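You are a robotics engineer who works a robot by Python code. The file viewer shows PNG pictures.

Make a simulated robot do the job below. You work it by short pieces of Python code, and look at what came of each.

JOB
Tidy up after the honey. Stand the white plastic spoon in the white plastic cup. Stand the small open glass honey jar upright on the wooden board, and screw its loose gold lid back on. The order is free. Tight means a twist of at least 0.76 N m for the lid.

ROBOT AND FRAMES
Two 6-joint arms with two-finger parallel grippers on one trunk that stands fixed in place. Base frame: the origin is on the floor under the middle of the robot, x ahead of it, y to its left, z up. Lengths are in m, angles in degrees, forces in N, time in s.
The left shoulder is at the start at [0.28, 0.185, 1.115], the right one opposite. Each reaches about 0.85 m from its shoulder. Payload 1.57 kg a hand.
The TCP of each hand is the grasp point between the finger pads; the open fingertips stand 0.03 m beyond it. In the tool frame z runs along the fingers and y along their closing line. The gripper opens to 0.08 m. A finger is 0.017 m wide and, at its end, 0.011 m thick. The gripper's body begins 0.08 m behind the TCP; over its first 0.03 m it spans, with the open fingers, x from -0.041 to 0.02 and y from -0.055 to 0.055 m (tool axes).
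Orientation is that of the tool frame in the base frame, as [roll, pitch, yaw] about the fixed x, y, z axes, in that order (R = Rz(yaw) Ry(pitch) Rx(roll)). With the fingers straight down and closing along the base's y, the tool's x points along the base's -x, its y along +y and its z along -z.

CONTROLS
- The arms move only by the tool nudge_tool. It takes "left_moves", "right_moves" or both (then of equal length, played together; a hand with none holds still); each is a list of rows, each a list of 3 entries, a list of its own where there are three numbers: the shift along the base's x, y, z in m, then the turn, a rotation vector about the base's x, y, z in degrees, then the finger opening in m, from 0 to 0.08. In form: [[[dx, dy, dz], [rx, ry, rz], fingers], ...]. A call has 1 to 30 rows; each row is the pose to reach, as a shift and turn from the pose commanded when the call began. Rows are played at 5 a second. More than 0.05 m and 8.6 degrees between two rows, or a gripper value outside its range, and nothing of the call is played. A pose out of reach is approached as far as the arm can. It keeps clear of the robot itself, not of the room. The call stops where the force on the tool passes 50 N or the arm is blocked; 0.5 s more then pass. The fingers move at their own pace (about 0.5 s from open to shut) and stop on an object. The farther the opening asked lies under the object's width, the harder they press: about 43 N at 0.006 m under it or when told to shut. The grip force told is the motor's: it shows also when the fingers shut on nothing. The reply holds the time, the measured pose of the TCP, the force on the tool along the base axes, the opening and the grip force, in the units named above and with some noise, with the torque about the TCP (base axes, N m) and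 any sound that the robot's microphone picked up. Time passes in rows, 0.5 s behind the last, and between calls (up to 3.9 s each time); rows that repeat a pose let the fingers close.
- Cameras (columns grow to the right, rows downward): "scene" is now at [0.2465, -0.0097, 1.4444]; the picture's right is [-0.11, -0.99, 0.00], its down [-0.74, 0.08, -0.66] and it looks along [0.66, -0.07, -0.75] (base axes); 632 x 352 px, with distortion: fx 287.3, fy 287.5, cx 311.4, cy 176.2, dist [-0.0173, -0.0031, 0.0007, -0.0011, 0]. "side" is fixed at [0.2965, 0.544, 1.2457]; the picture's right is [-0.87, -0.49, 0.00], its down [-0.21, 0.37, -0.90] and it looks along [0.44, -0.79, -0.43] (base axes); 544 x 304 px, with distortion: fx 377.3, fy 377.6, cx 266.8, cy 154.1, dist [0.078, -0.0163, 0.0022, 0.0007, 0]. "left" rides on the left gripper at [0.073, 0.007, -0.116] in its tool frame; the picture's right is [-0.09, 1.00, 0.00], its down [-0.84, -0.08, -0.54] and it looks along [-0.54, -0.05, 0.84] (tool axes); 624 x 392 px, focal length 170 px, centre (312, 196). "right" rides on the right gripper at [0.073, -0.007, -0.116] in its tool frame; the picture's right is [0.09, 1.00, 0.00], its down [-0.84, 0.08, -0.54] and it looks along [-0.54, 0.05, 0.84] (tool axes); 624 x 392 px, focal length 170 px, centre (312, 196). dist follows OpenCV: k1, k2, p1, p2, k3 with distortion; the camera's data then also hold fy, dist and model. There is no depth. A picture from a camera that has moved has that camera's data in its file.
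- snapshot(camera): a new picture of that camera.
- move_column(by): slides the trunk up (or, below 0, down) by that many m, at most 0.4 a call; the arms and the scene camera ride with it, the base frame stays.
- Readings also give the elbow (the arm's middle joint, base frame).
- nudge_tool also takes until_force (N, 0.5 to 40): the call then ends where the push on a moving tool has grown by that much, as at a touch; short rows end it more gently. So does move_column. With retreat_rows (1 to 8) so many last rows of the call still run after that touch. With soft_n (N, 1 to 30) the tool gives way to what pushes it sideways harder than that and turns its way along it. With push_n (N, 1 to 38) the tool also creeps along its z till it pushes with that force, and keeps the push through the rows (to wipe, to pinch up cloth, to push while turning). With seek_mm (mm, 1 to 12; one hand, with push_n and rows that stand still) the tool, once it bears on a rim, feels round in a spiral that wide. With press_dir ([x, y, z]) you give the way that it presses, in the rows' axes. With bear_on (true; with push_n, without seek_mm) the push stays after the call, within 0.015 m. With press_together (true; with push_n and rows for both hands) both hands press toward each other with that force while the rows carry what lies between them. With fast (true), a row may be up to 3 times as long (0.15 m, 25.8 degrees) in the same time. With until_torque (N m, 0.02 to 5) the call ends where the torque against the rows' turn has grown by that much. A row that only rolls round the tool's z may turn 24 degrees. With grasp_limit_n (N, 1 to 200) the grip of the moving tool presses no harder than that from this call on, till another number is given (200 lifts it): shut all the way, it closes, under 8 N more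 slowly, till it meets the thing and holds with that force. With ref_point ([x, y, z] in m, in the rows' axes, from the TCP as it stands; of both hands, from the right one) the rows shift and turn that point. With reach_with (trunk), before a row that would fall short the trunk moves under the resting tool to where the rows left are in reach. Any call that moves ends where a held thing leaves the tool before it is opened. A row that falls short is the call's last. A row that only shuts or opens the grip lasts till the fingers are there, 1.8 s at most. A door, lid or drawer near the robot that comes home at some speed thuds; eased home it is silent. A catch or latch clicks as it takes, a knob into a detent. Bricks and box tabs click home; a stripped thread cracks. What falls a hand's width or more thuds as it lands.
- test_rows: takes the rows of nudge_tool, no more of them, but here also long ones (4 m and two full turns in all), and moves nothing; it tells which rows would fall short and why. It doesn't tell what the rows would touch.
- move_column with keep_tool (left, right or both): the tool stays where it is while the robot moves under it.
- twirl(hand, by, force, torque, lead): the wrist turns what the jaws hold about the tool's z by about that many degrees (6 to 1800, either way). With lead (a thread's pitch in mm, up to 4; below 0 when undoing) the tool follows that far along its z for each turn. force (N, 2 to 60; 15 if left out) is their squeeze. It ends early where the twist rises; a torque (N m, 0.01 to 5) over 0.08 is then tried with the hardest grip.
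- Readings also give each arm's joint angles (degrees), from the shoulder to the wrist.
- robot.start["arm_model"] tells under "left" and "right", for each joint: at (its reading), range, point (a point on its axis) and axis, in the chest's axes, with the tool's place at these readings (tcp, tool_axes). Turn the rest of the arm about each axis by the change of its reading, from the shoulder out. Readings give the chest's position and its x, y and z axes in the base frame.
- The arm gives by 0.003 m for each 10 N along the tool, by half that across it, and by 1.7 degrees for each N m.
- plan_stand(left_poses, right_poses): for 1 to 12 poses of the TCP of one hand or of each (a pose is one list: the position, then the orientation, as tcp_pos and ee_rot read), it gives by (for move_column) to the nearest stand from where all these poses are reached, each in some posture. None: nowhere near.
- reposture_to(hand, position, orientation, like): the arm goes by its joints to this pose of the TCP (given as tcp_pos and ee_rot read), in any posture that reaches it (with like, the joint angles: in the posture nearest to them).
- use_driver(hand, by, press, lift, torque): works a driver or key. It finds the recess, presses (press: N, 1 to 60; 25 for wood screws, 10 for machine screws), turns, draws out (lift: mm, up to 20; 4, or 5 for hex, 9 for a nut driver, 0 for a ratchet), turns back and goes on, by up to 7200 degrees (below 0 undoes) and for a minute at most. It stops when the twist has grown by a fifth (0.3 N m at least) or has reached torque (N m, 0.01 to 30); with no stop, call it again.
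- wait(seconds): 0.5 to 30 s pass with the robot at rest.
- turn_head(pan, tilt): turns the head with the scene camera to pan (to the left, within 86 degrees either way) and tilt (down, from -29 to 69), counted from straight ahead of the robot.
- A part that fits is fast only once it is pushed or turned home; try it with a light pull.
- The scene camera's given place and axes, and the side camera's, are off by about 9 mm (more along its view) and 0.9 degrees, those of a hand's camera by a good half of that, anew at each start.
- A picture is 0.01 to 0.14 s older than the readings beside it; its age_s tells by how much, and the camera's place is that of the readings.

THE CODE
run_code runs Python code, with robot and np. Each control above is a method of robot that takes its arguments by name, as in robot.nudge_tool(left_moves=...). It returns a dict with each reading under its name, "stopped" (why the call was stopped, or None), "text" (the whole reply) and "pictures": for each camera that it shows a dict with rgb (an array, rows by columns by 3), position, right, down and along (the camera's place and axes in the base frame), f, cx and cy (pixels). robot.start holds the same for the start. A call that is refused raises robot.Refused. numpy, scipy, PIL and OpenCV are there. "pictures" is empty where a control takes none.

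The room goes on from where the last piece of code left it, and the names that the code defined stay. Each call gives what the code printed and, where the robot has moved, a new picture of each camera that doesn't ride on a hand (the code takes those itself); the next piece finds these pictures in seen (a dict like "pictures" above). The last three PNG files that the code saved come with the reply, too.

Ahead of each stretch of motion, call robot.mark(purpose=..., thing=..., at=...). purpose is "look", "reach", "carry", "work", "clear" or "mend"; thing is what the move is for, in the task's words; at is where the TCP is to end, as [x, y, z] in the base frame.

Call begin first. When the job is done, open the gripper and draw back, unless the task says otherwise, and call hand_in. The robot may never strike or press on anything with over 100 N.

Request:
begin()

```text
The code runs in /workdir/runs/start0.
time: 0.0
left_tcp_pos: [0.5905, 0.1482, 1.1186]
left_ee_rot: [180.0, -0.1, 180.0]
left_wrist_force: [0.0, 0.0, 0.1]
left_ft_torque: [0.0, -0.03, -0.01]
left_width: 0.0801
left_gripper_force: 0.0
left_joint angles: [-6.7, 0.3, 0.0, 116.6, 0.0, 63.1, 6.6]
left_elbow: [0.3172, 0.181, 1.4421]
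right_tcp_pos: [0.508, -0.3617, 1.1211]
right_ee_rot: [-179.9, -0.1, -180.0]
right_wrist_force: [-0.3, -0.6, 1.1]
right_ft_torque: [-0.03, 0.01, 0.01]
right_width: 0.08
right_gripper_force: 0.0
right_joint angles: [37.5, -4.2, 0.0, 120.7, 0.0, 63.5, -37.5]
right_elbow: [0.2881, -0.191, 1.4445]
trunk travel left (down, up): [-0.71, 0.28]
chest position: [0.2794, 0.0002, 1.1139]
chest axes: [[1.0, -0.0002, -0.0001], [0.0002, 1.0, 0.0], [0.0001, 0.0, 1.0]]
head pan, tilt: [-6.3, 48.4]
at 0 s; pictures: scene, side
```

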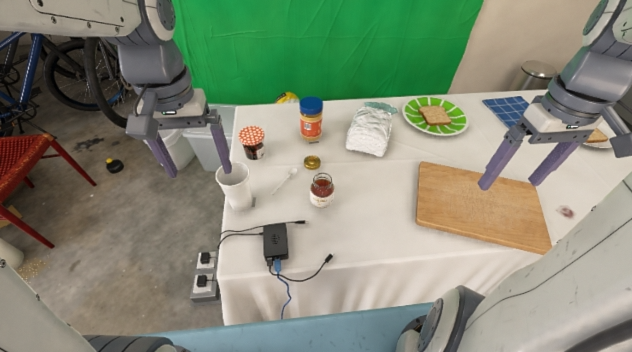

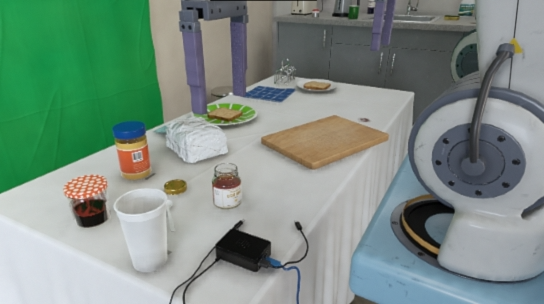

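```python
from PIL import Image
import cv2, json
print(robot.start.keys())
for k,v in robot.start['pictures'].items():
    print(k,{a:(b if a!='rgb' else b.shape) for a,b in v.items()})
print(robot.start['arm_model'])
def save(p,name,box=None,s=3):
    im=Image.fromarray(np.asarray(p['rgb']).astype(np.uint8))
    if box: im=im.crop(box)
    im=im.resize((im.width*s,im.height*s),Image.BICUBIC); im.save(name)
S0=robot.start['pictures']
save(S0['scene'],'a.png',(200,90,400,230),7)
save(S0['side'],'b.png',(50,110,270,290),6)
r=robot.snapshot(camera='left'); print(r.keys()); L0=r['pictures']['left']
print({a:(b if a!='rgb' else b.shape) for a,b in L0.items()})
save(L0,'c.png',None,2)
```

```text
dict_keys(['stopped', 'text', 'time', 'left_tcp_pos', 'left_ee_rot', 'left_wrist_force', 'left_ft_torque', 'left_width', 'left_gripper_force', 'left_joint angles', 'left_elbow', 'right_tcp_pos', 'right_ee_rot', 'right_wrist_force', 'right_ft_torque', 'right_width', 'right_gripper_force', 'right_joint angles', 'right_elbow', 'trunk travel left (down, up)', 'chest position', 'chest axes', 'head pan, tilt', 'pictures', 'arm_model'])
scene {'position': array([ 0.2465, -0.0097,  1.4444]), 'right': array([-0.1107, -0.9939,  0.    ]), 'down': array([-0.7434,  0.0828, -0.6637]), 'along': array([ 0.6596, -0.0734, -0.748 ]), 'f': 287.3, 'cx': 311.4, 'cy': 176.2, 'fy': 287.5, 'dist': array([-0.0173, -0.0031,  0.0007, -0.0011,  0.    ]), 'model': 'radial', 'age_s': 0.048, 'rgb': (352, 632, 3)}
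right {'position': array([ 0.4345, -0.3671,  1.2388]), 'right': array([-9.110e-02,  9.958e-01, -4.000e-04]), 'down': array([0.8372, 0.0769, 0.5415]), 'along': array([ 0.5393,  0.0491, -0.8406]), 'f': 170.5, 'cx': 312.0, 'cy': 196.0, 'age_s': 0.043, 'rgb': (392, 624, 3)}
left {'position': array([0.5168, 0.1543, 1.2346]), 'right': array([9.220e-02, 9.957e-01, 4.000e-04]), 'down': array([ 0.837 , -0.0777,  0.5417]), 'along': array([ 0.5394, -0.0496, -0.8406]), 'f': 170.5, 'cx': 312.0, 'cy': 196.0, 'age_s': 0.033, 'rgb': (392, 624, 3)}
side {'position': array([0.2965, 0.544 , 1.2457]), 'right': array([-0.8705, -0.4921,  0.    ]), 'down': array([-0.2111,  0.3734, -0.9033]), 'along': array([ 0.4446, -0.7864, -0.4289]), 'f': 377.3, 'cx': 266.8, 'cy': 154.1, 'fy': 377.6, 'dist': array([ 0.078 , -0.0163,  0.0022,  0.0007,  0.    ]), 'model': 'radial', 'age_s': 0.069, 'rgb': (304, 544, 3)}
{'left': {'at': [-6.65, 0.31, 0.0, 116.62, -0.01, 63.14, 6.64], 'range': [[-112.0, 112.0], [-18.0, 155.0], [0.0, 0.0], [2.0, 147.0], [-164.0, 164.0], [-115.0, 115.0], [-172.0, 172.0]], 'point': [[-0.0001, 0.185, -0.0999], [-0.0001, 0.185, 0.0001], [0.0004, 0.185, 0.0987], [0.0369, 0.1807, 0.3285], [0.1355, 0.1692, 0.3179], [0.3109, 0.1487, 0.2282], [0.3108, 0.1488, 0.1582]], 'axis': [[-0.0001, 0.0, 1.0], [0.1159, 0.9933, 0.0], [0.0, 0.0, 0.0], [0.1159, 0.9933, 0.0], [-0.8856, 0.1033, 0.4529], [0.1159, 0.9933, 0.0001], [0.0012, -0.0002, 1.0]], 'slides': [False, False, False, False, False, False, False], 'tcp': [0.3107, 0.1488, 0.0032], 'tool_axes': [[-1.0, 0.0004, 0.0012], [0.0004, 1.0, 0.0002], [-0.0012, 0.0002, -1.0]]}, 'right': {'at': [37.51, -4.23, 0.0, 120.68, -0.01, 63.55, -37.49], 'range': [[-112.0, 112.0], [-18.0, 155.0], [0.0, 0.0], [2.0, 147.0], [-164.0, 164.0], [-115.0, 115.0], [-172.0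, 172.0]], 'point': [[-0.0001, -0.185, -0.0999], [-0.0001, -0.185, 0.0001], [-0.0059, -0.1805, 0.0984], [0.0087, -0.1918, 0.3304], [0.0875, -0.2522, 0.3207], [0.2283, -0.3602, 0.2324], [0.2283, -0.3603, 0.1624]], 'axis': [[0.0001, 0.0, -1.0], [0.6089, 0.7933, 0.0], [0.0, 0.0, 0.0], [0.6089, 0.7933, 0.0], [0.7103, -0.5452, -0.4453], [0.6088, 0.7933, -0.0001], [0.0, -0.0001, -1.0]], 'slides': [False, False, False, False, False, False, False], 'tcp': [0.2283, -0.3603, 0.0074], 'tool_axes': [[-1.0, 0.0003, 0.0], [0.0003, 1.0, -0.0001], [0.0, -0.0001, -1.0]]}}
dict_keys(['stopped', 'text', 'taken', 'pictures'])
{'position': array([0.5168, 0.1543, 1.2346]), 'right': array([9.220e-02, 9.957e-01, 4.000e-04]), 'down': array([ 0.837 , -0.0777,  0.5417]), 'along': array([ 0.5394, -0.0496, -0.8406]), 'f': 170.5, 'cx': 312.0, 'cy': 196.0, 'age_s': 0.033, 'rgb': (392, 624, 3)}
at 0 s; pictures: a.png, b.png, c.png
```

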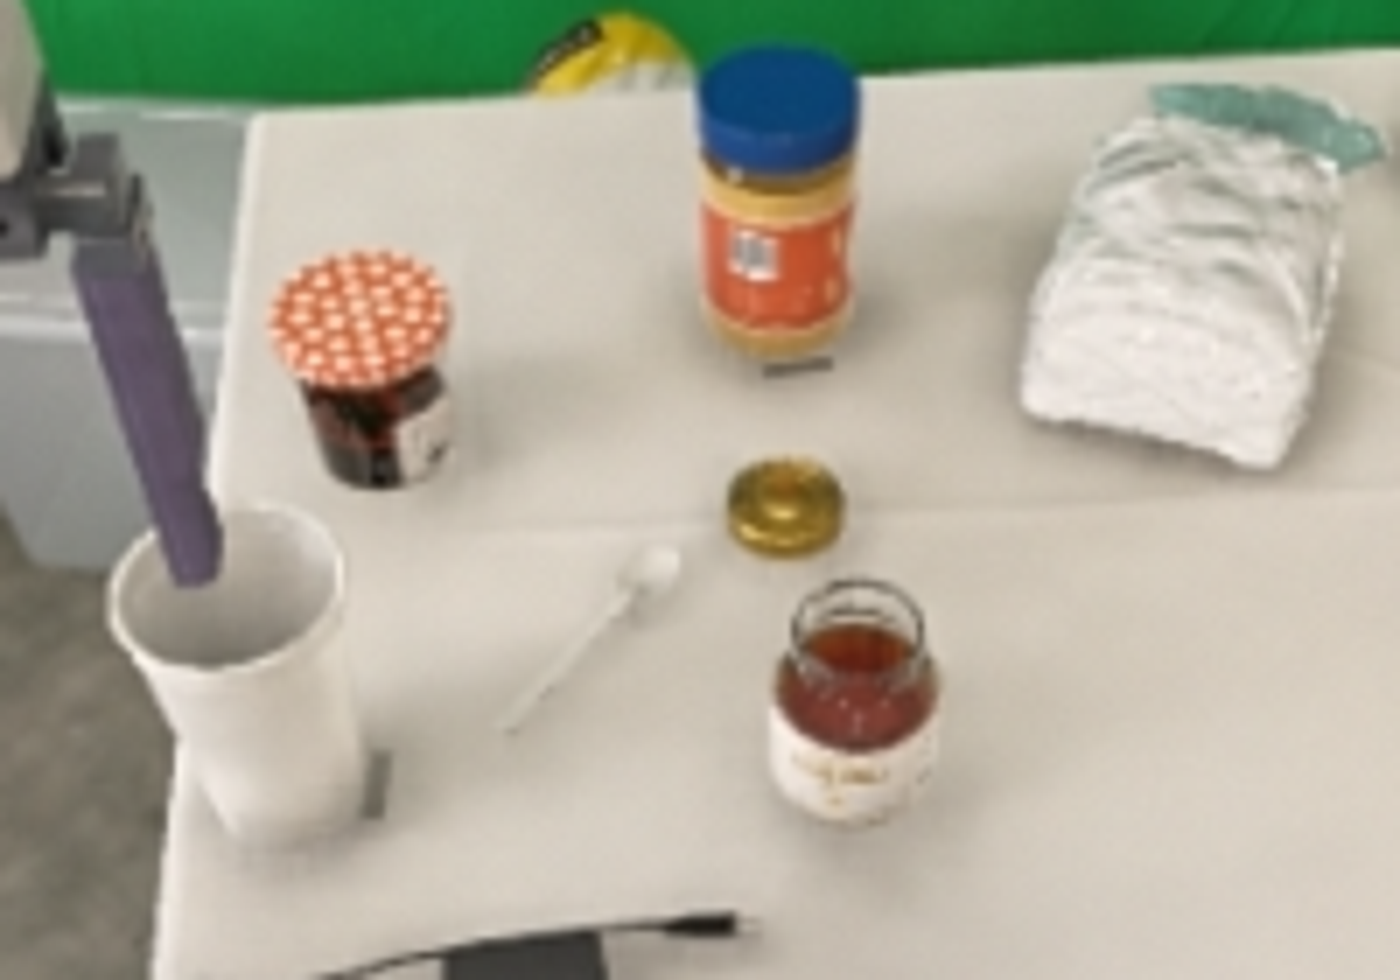

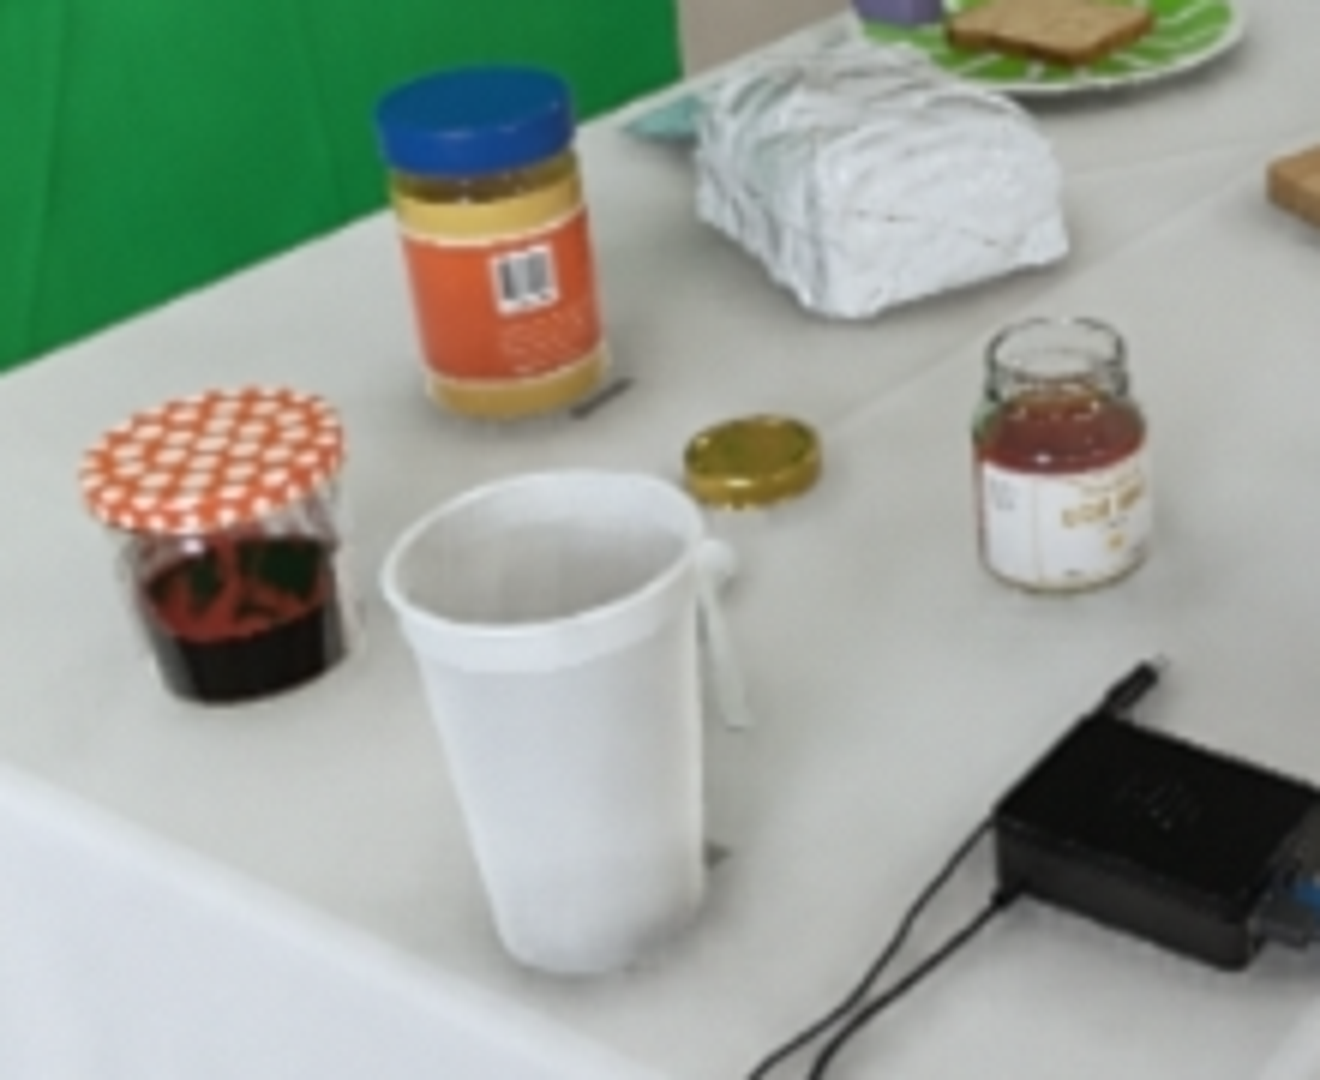

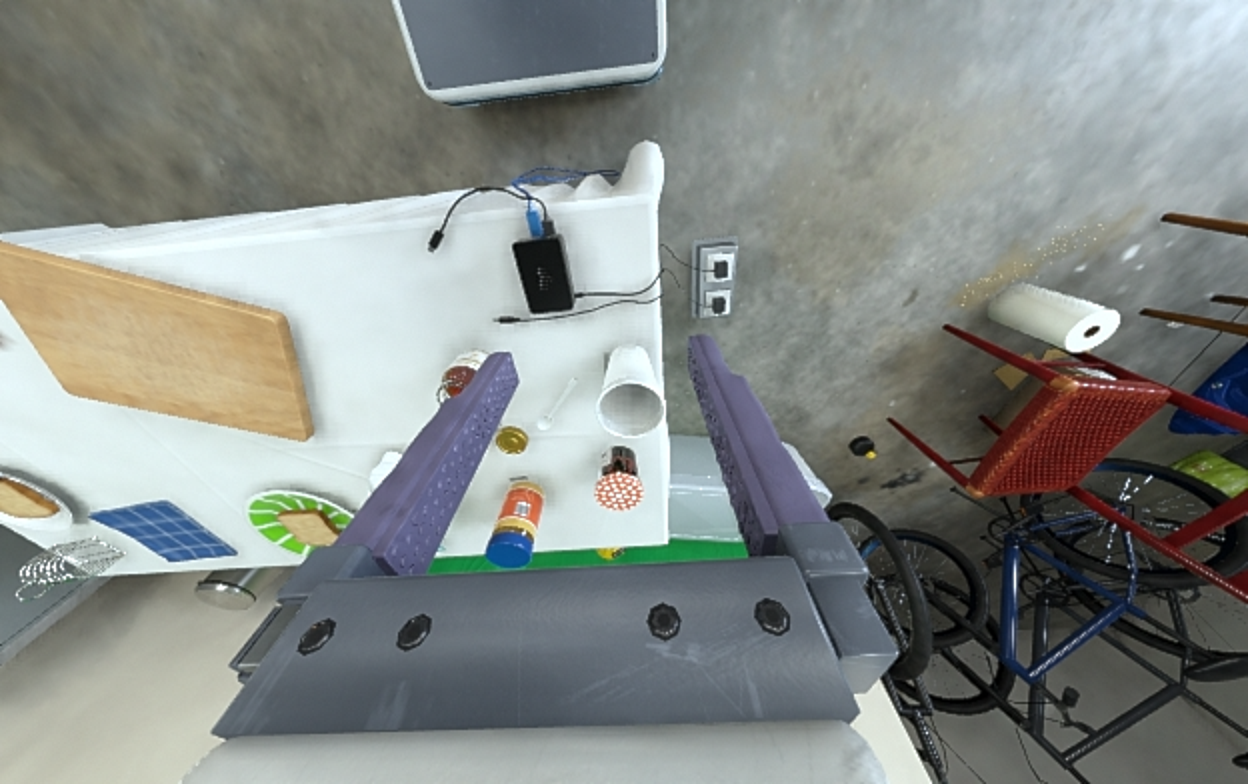

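```python
def avg(cam,n=6):
    ps=[robot.snapshot(camera=cam)['pictures'][cam] for _ in range(n)]
    p=dict(ps[-1]); p['rgb']=np.mean([q['rgb'].astype(float) for q in ps],0); return p
from PIL import ImageDraw
def grid(p,name,box,s=8,step=10,marks=None,gain=None):
    a=np.asarray(p['rgb']).astype(float)
    if gain: a=(a-gain[0])*255/(gain[1]-gain[0])
    im=Image.fromarray(np.clip(a,0,255).astype(np.uint8)).crop(box)
    im=im.resize((im.width*s,im.height*s),Image.BICUBIC)
    d=ImageDraw.Draw(im)
    X=lambda u:(u-box[0]+0.5)*s; Y=lambda v:(v-box[1]+0.5)*s
    for u in range((box[0]+step-1)//step*step,box[2],step):
        d.line([(X(u),0),(X(u),8)],fill=(255,0,0)); d.text((X(u)+2,8),str(u),fill=(255,0,0))
        for v in range((box[1]+step-1)//step*step,box[3],step):
            d.ellipse([X(u)-1,Y(v)-1,X(u)+1,Y(v)+1],fill=(255,0,255))
    for v in range((box[1]+step-1)//step*step,box[3],step):
        d.line([(0,Y(v)),(8,Y(v))],fill=(255,0,0)); d.text((10,Y(v)-4),str(v),fill=(255,0,0))
    if marks is not None:
        for m in marks:
            for (u,v) in np.atleast_2d(m):
                d.ellipse([X(u)-1.2,Y(v)-1.2,X(u)+1.2,Y(v)+1.2],fill=(0,255,255))
    im.save(name)
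SC=avg('scene'); SD=avg('side'); L0=avg('left'); R0=avg('right')
print(np.abs(SC['rgb']-S0['scene']['rgb']).mean())
grid(L0,'a.png',(200,140,350,290),7)
grid(R0,'b.png',(0,0,624,392),2,50)
grid(SC,'c.png',(0,0,632,352),2,50)
```

```text
0.6716684746995267
at 0 s; pictures: a.png, b.png, c.png
```

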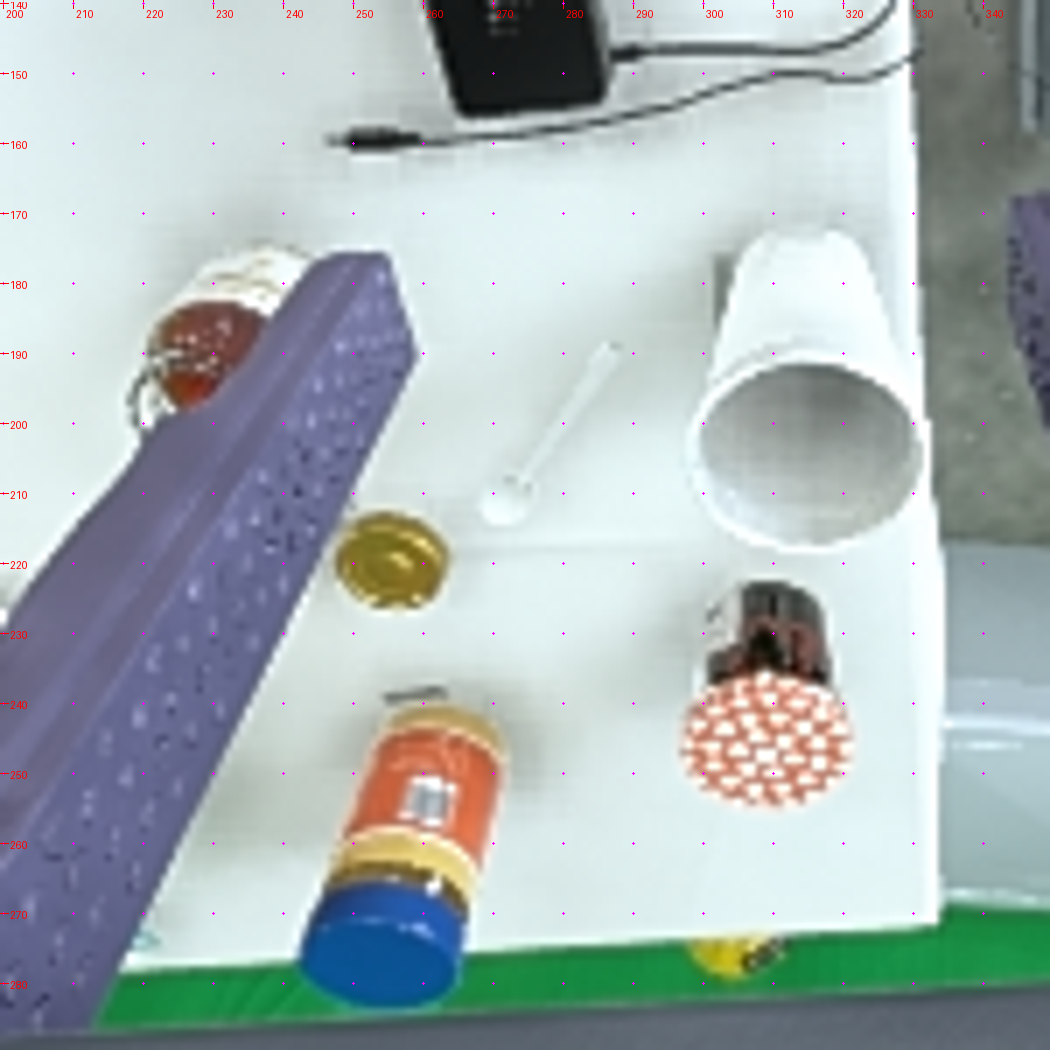

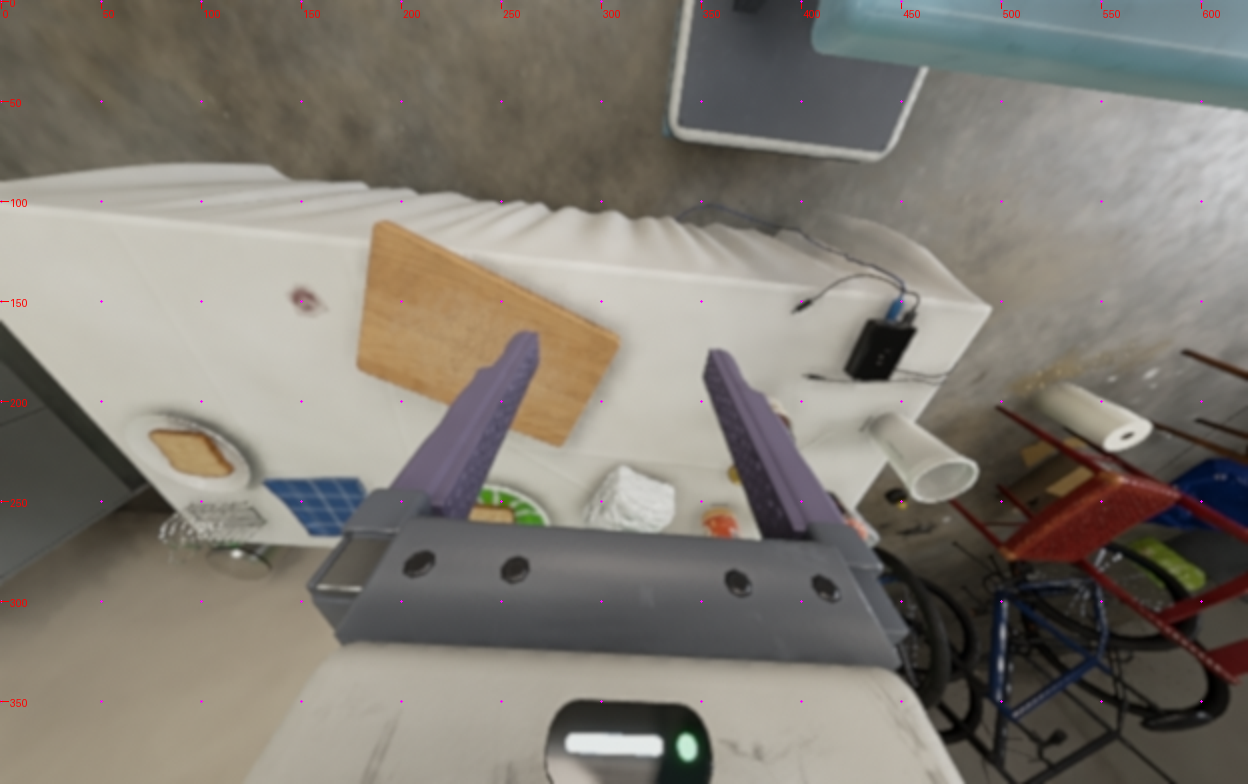

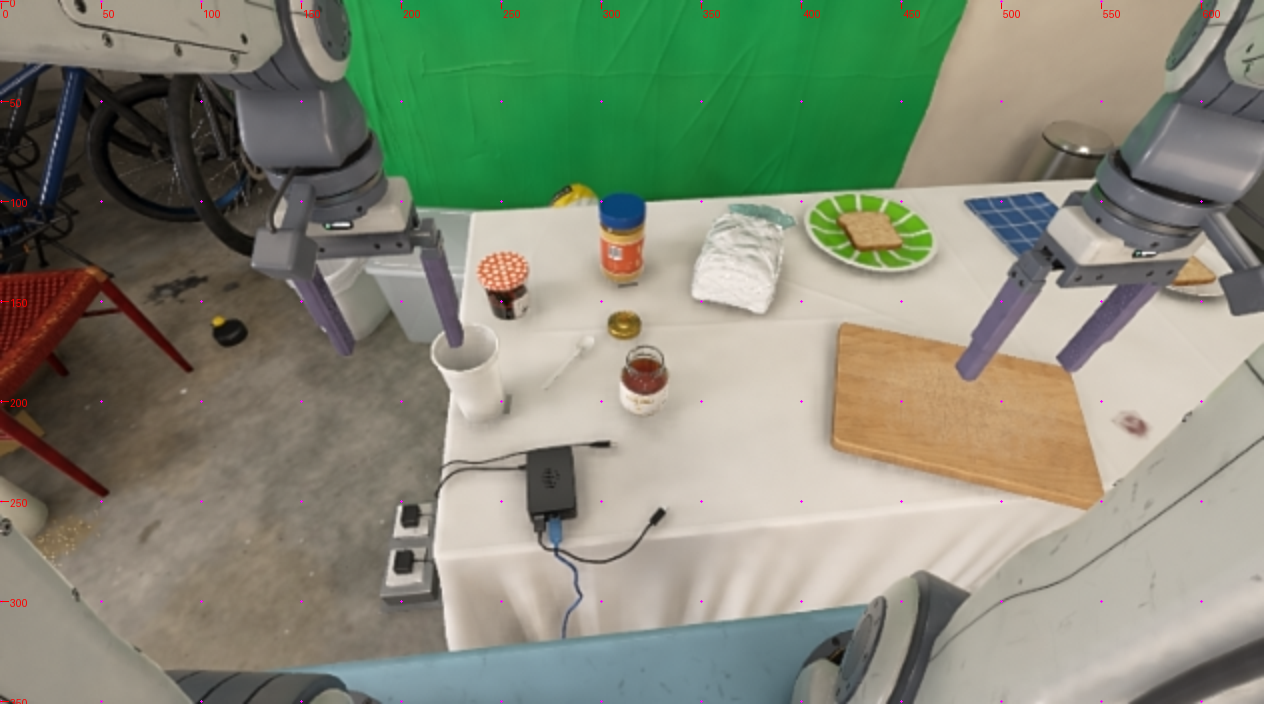

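```python
grid(SC,'a.png',(205,130,345,280),8)
grid(SD,'b.png',(100,150,320,290),6)
grid(SC,'c.png',(400,140,590,270),7)
```

```text
at 0 s; pictures: a.png, b.png, c.png
```

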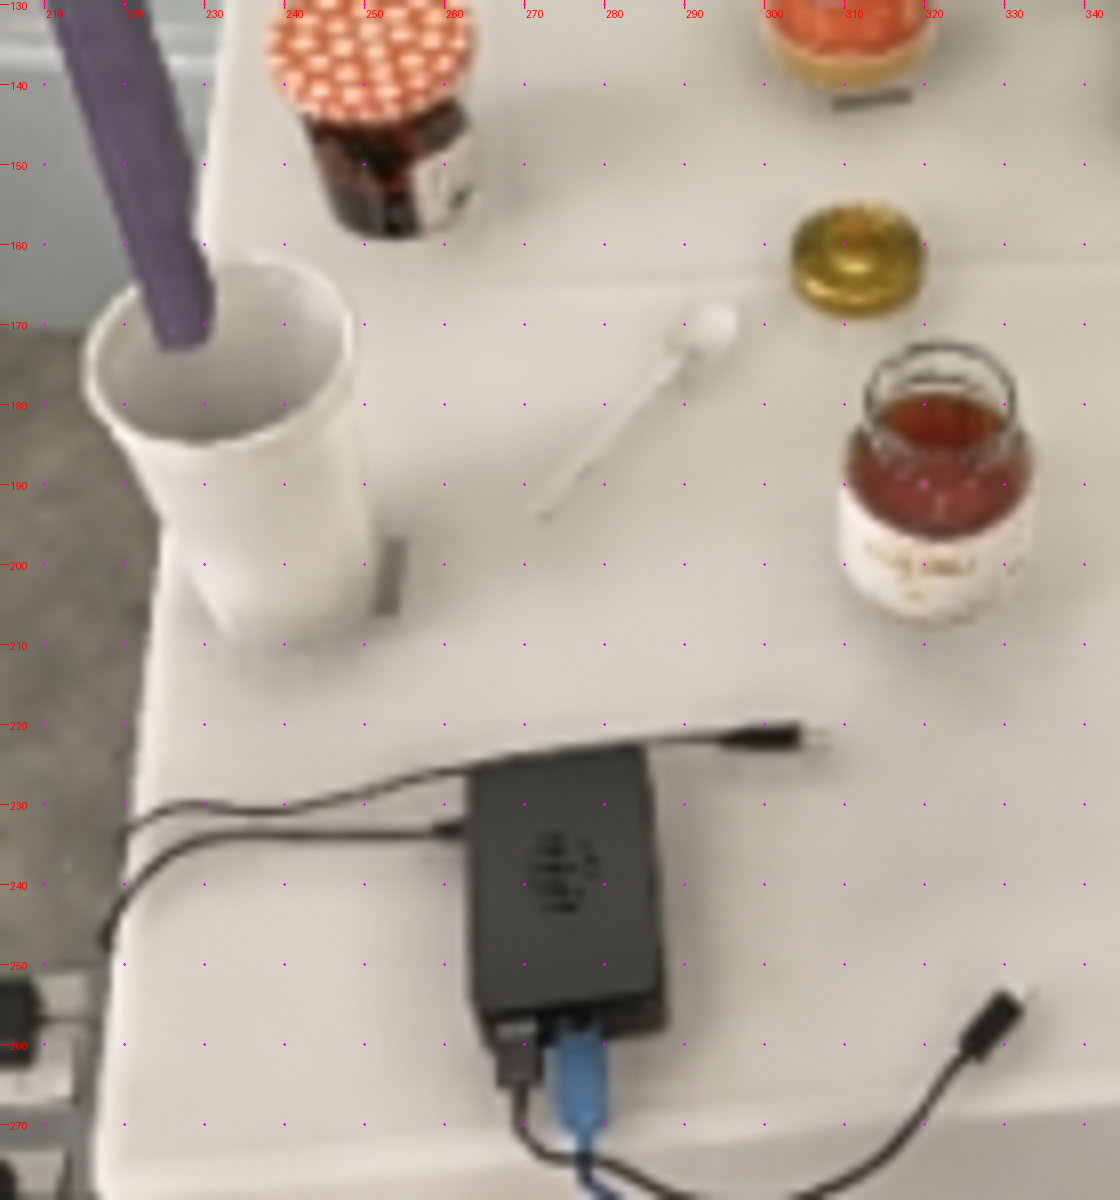

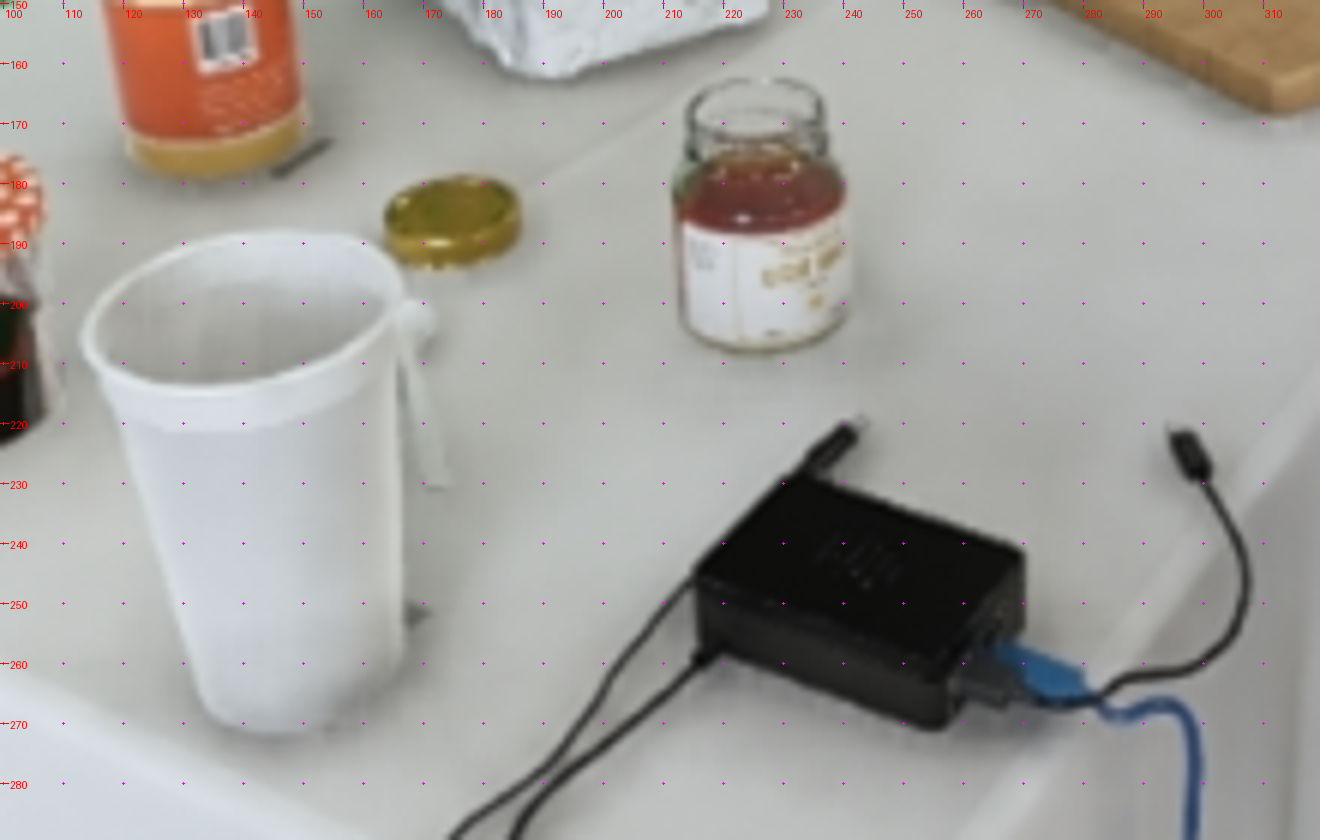

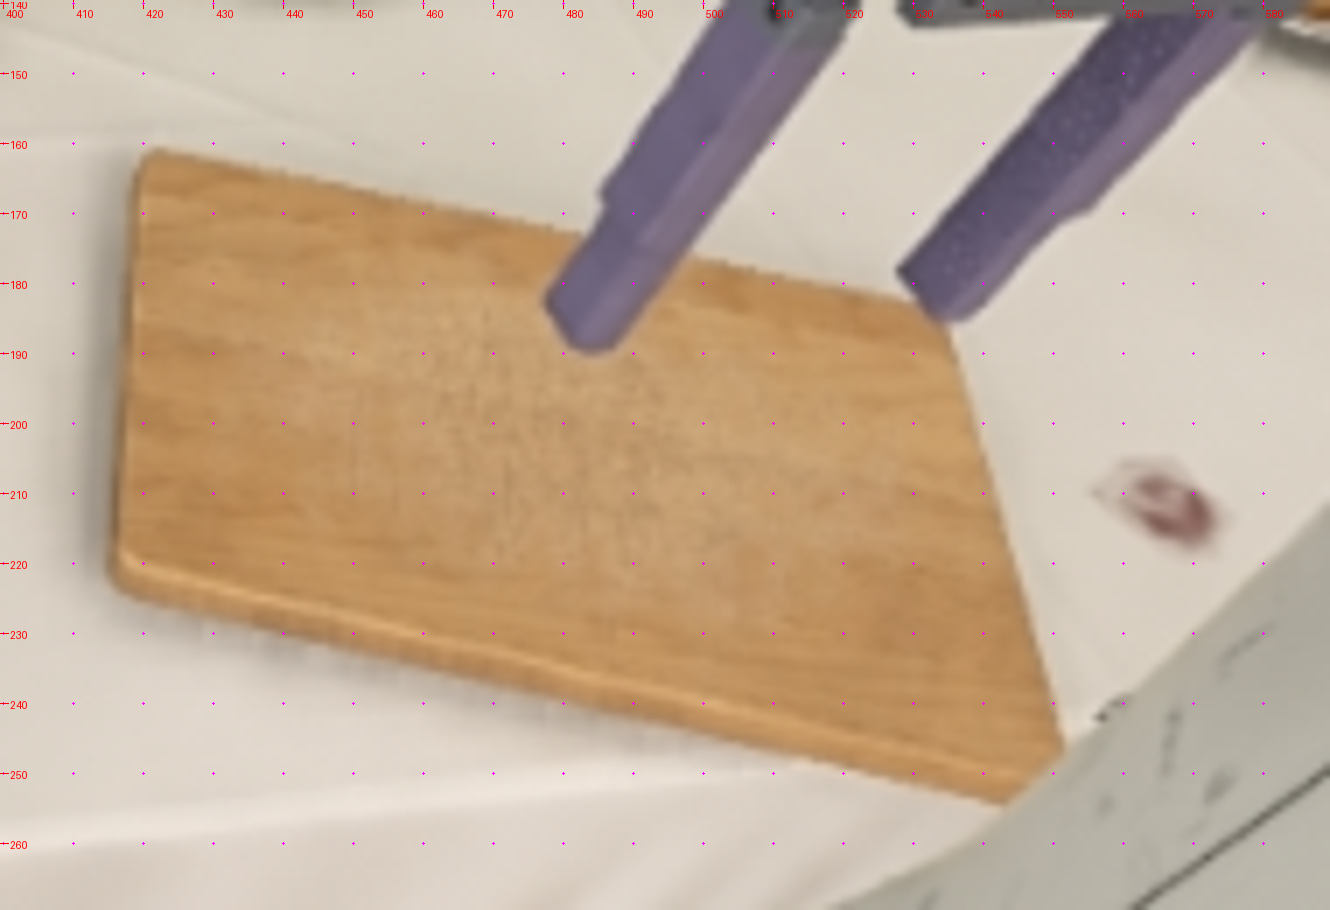

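```python
grid(SD,'a.png',(170,20,420,180),5)
grid(L0,'b.png',(0,80,370,240),4)
grid(R0,'c.png',(140,90,500,270),4)
```

```text
at 0 s; pictures: a.png, b.png, c.png
```

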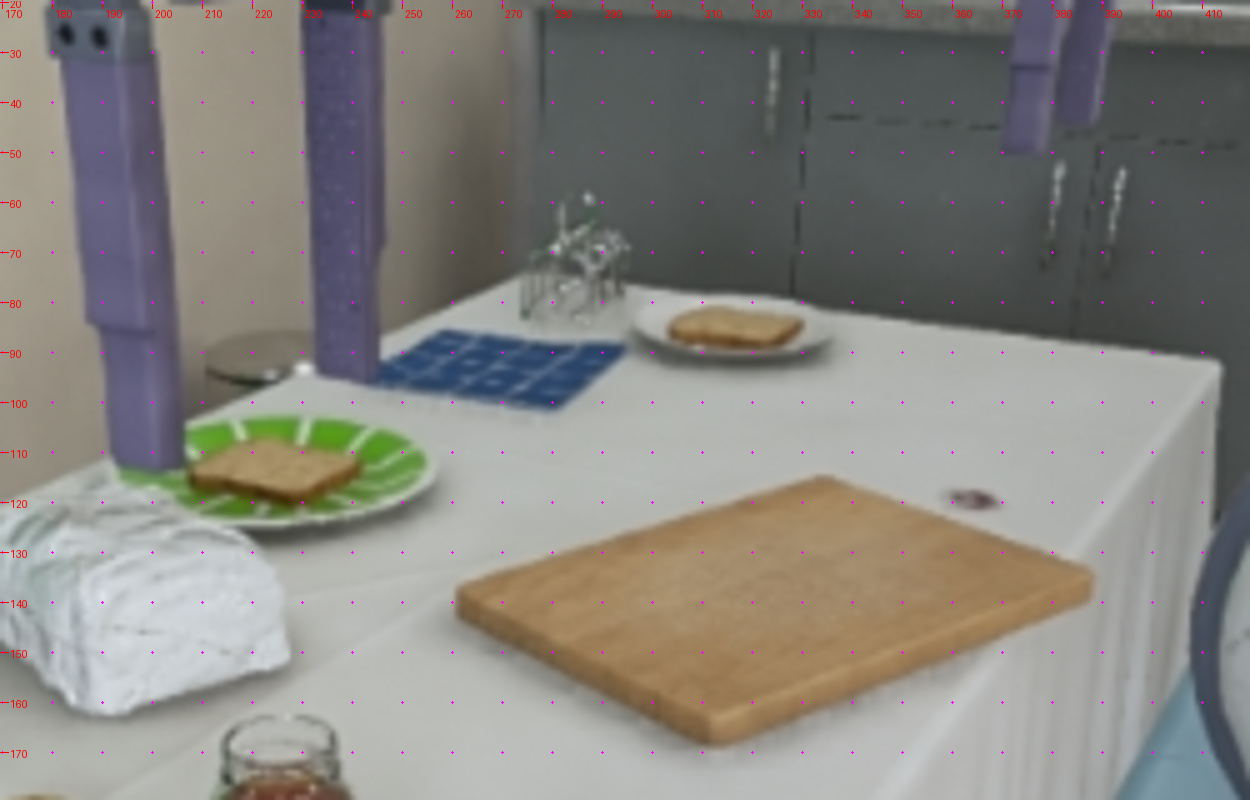

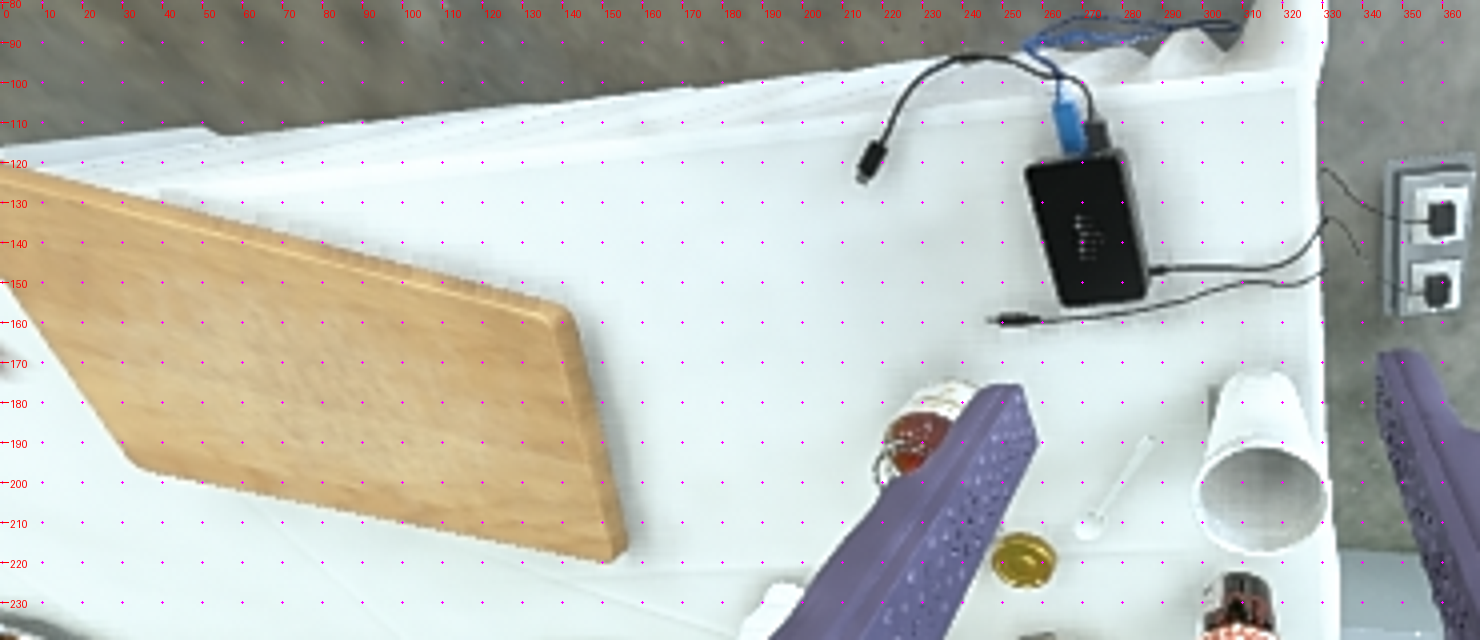

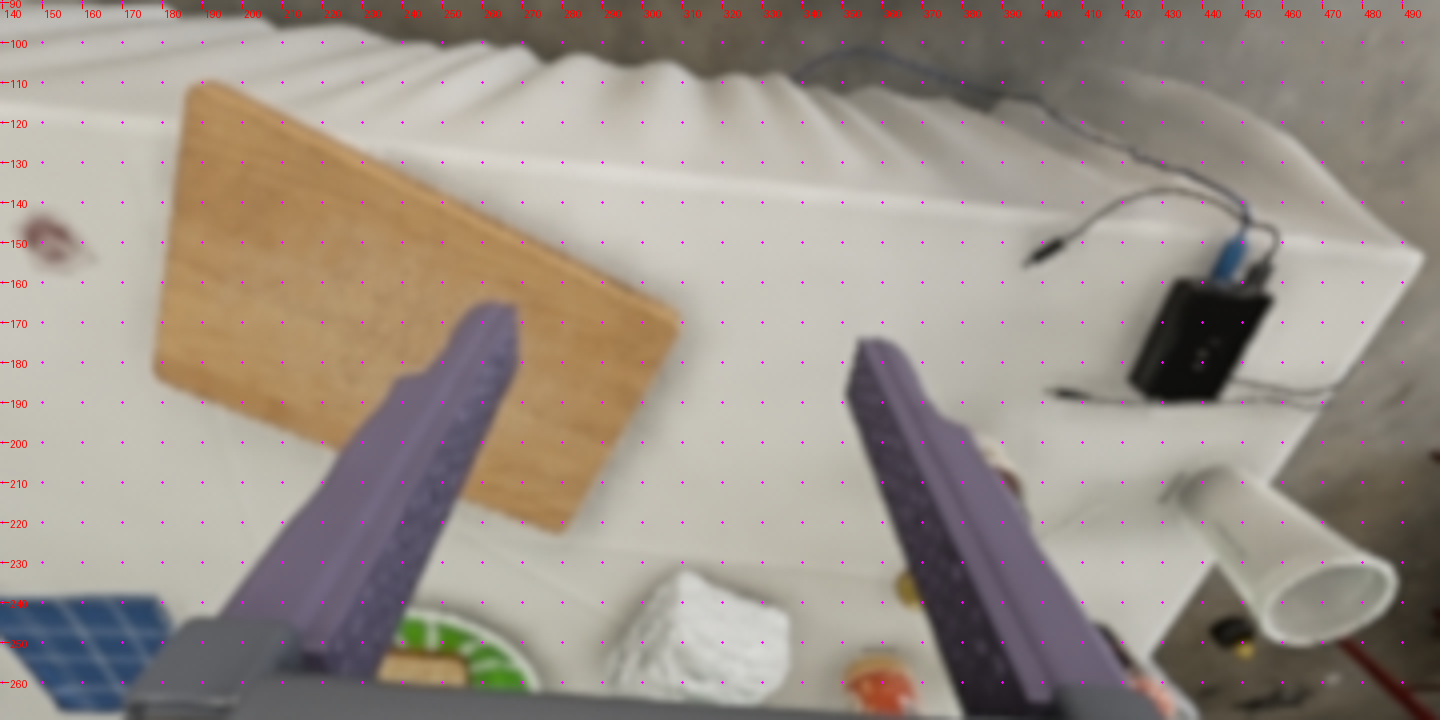

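```python
from scipy.spatial.transform import Rotation as Rot
from scipy.optimize import least_squares
def camR(p):
    R=np.array([p['right'],p['down'],p['along']]).T
    U,_,Vt=np.linalg.svd(R); return U@Vt
def corr(p,c):
    q=dict(p); R=camR(p)
    q['position']=np.array(p['position'])+R@c[:3]
    R2=R@Rot.from_rotvec(c[3:6]).as_matrix()
    q['right'],q['down'],q['along']=R2.T
    return q
def proj(p,X):
    X=np.atleast_2d(X); R=camR(p); c=(X-p['position'])@R
    x=c[:,0]/c[:,2]; y=c[:,1]/c[:,2]
    if 'dist' in p:
        k1,k2,p1,p2,k3=p['dist']; r2=x*x+y*y; g=1+k1*r2+k2*r2**2+k3*r2**3
        x,y=x*g+2*p1*x*y+p2*(r2+2*x*x), y*g+p1*(r2+2*y*y)+2*p2*x*y
    return np.c_[p['f']*x+p['cx'],p.get('fy',p['f'])*y+p['cy']]
def ray(p,uv):
    K=np.array([[p['f'],0,p['cx']],[0,p.get('fy',p['f']),p['cy']],[0,0,1]])
    n=cv2.undistortPoints(np.array(uv,float).reshape(-1,1,2),K,np.array(p.get('dist',np.zeros(5)))).reshape(-1,2)
    d=np.c_[n,np.ones(len(n))]@camR(p).T
    return d/np.linalg.norm(d,axis=1)[:,None]
def onz(p,uv,z):
    d=ray(p,uv); return p['position']+d*((z-p['position'][2])/d[:,2])[:,None]
def toolR(e): return Rot.from_euler('xyz',e,degrees=True).as_matrix()
st=robot.start
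def fingerpts(st,h):
    R=toolR(st[h+'_ee_rot']); t=np.array(st[h+'_tcp_pos']); w=st[h+'_width']/2
    return np.array([t+R@np.array([x,s*y,0.03]) for s in(1,-1) for x in(-.0085,.0085) for y in (w,w+.011)])
FL=fingerpts(st,'left'); FR=fingerpts(st,'right')
for n,p in (('sc',SC),('sd',SD)):
    print(n,proj(p,FL).round(1).tolist(),proj(p,FR).round(1).tolist())
print(proj(L0,FL).round(1).tolist()); print(proj(R0,FR).round(1).tolist())
obs={
'plug1':dict(sc=(300.0,221.6),sd=(238.3,224),l=(253.5,159.3),r=(407,187.7)),
'plug2':dict(sc=(328.3,257.5),sd=(297.7,225),l=(217.3,119.3),r=(401.3,151.7)),
'logo':dict(sc=(275,238.5),sd=(243,242),l=(271.3,138.5),r=(440,177)),
'cuprim':dict(sc=(232,173.3),sd=(140,201.2),l=(314.7,203.7),r=(471.7,239)),
'lid':dict(sc=(311.5,161),sd=(174.7,184.7),l=(255.2,220.5)),
'jar':dict(sc=(322,179.8),sd=(225.2,168)),
'spend':dict(sc=(271.5,193.3),sd=(172.3,230),l=(287,189)),
'spbowl':dict(sc=(292.4,170.9),l=(272,211.2)),
'bNL':dict(sc=(417,219.3),sd=(312,162.5),l=(138,158.5),r=(309.5,170)),
'bFL':dict(sc=(420,160.5),sd=(260.5,138),l=(152,220.5),r=(280,223)),
'bFR':dict(sd=(334,114.3),l=(33,196),r=(177.5,184),sc=(533.5,183)),
'bNR':dict(sd=(388.5,133.5),r=(186.5,111)),
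'stain':dict(sc=(567,212.5),sd=(364.3,119.5),r=(151.3,149.3)),
'mark':dict(sc=(313.5,142),sd=(149.7,176),l=(258.7,238.7)),
}
cams=dict(sc=SC,sd=SD,l=L0,r=R0)
def tri(lst):
    A=np.zeros((3,3)); b=np.zeros(3)
    for p,uv in lst:
        d=ray(p,uv)[0]; M=np.eye(3)-np.outer(d,d); A+=M; b+=M@p['position']
    return np.linalg.solve(A,b)
for k,o in obs.items():
    X=tri([(cams[c],uv) for c,uv in o.items()]); print(k,X.round(4),{c:(proj(cams[c],X)[0]-uv).round(1).tolist() for c,uv in o.items()})
grid(SC,'a.png',(140,120,260,200),9,marks=[proj(SC,FL)])
grid(L0,'b.png',(220,150,390,230),7,marks=[proj(L0,FL)])
```

```text
sc [[171.9, 170.6], [165.2, 171.2], [169.7, 178.2], [162.9, 178.7], [219.9, 166.8], [226.5, 166.3], [218.9, 174.1], [225.6, 173.6]] [[483.0, 181.2], [476.6, 181.8], [488.3, 189.2], [481.8, 189.8], [527.8, 177.1], [533.8, 176.6], [534.1, 184.9], [540.2, 184.3]]
sd [[197.5, 111.1], [191.9, 113.6], [208.3, 113.3], [202.8, 115.8], [232.9, 95.3], [237.2, 93.4], [242.9, 97.0], [247.0, 95.1]] [[372.7, 50.4], [371.3, 51.2], [380.5, 51.0], [379.2, 51.8], [382.1, 44.8], [383.3, 44.1], [389.4, 45.3], [390.6, 44.6]]
[[354.6, 182.6], [366.1, 181.7], [355.4, 166.3], [367.6, 165.3], [273.3, 189.2], [262.4, 190.1], [269.4, 173.7], [257.9, 174.7]]
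[[349.7, 188.1], [360.5, 188.9], [353.5, 172.6], [364.9, 173.6], [269.1, 181.7], [257.7, 180.8], [268.3, 165.4], [256.2, 164.4]]
plug1 [ 0.6875 -0.0288  0.7501] {'sc': [0.9, 1.1], 'sd': [2.0, -1.4], 'l': [2.6, 1.4], 'r': [-0.1, 0.2]}
plug2 [ 0.572  -0.0923  0.7496] {'sc': [0.9, 1.1], 'sd': [2.4, -1.7], 'l': [3.5, 1.9], 'r': [0.0, 0.3]}
logo [0.6295 0.0414 0.7716] {'sc': [0.8, 1.2], 'sd': [2.2, -1.3], 'l': [2.5, 2.2], 'r': [0.1, -0.2]}
cuprim [0.7773 0.1443 0.8762] {'sc': [-0.2, 1.1], 'sd': [3.8, -0.9], 'l': [2.7, 1.8], 'r': [-1.3, 0.0]}
lid [ 0.9225 -0.0882  0.7512] {'sc': [0.8, 0.7], 'sd': [2.3, -0.4], 'l': [2.2, 1.3]}
jar [ 0.7713 -0.0979  0.8321] {'sc': [-0.1, -0.4], 'sd': [0.4, 0.4]}
spend [0.8065 0.05   0.7399] {'sc': [0.8, 1.0], 'sd': [2.8, -0.5], 'l': [2.1, 1.9]}
spbowl [ 0.8671 -0.0173  0.7701] {'sc': [-0.2, 0.8], 'l': [-0.2, 0.7]}
bNL [ 0.6494 -0.3535  0.7661] {'sc': [0.9, 0.8], 'sd': [2.4, -0.0], 'l': [2.4, 1.6], 'r': [0.6, 1.1]}
bFL [ 0.8719 -0.446   0.7646] {'sc': [0.8, 0.7], 'sd': [2.1, -1.1], 'l': [3.6, 0.2], 'r': [0.0, 0.9]}
bFR [ 0.7341 -0.7614  0.7712] {'sd': [2.3, -0.4], 'l': [3.6, 0.6], 'r': [0.8, 1.6], 'sc': [0.8, 0.4]}
bNR [ 0.518  -0.6746  0.7656] {'sd': [0.9, 0.2], 'r': [0.5, 1.3]}
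stain [ 0.6374 -0.8217  0.7446] {'sc': [0.2, -0.4], 'sd': [1.4, 0.6], 'r': [0.9, 1.7]}
mark [ 1.0327 -0.1081  0.7373] {'sc': [0.8, 0.6], 'sd': [2.2, -0.1], 'l': [1.9, 1.3]}
at 0 s; pictures: a.png, b.png
```

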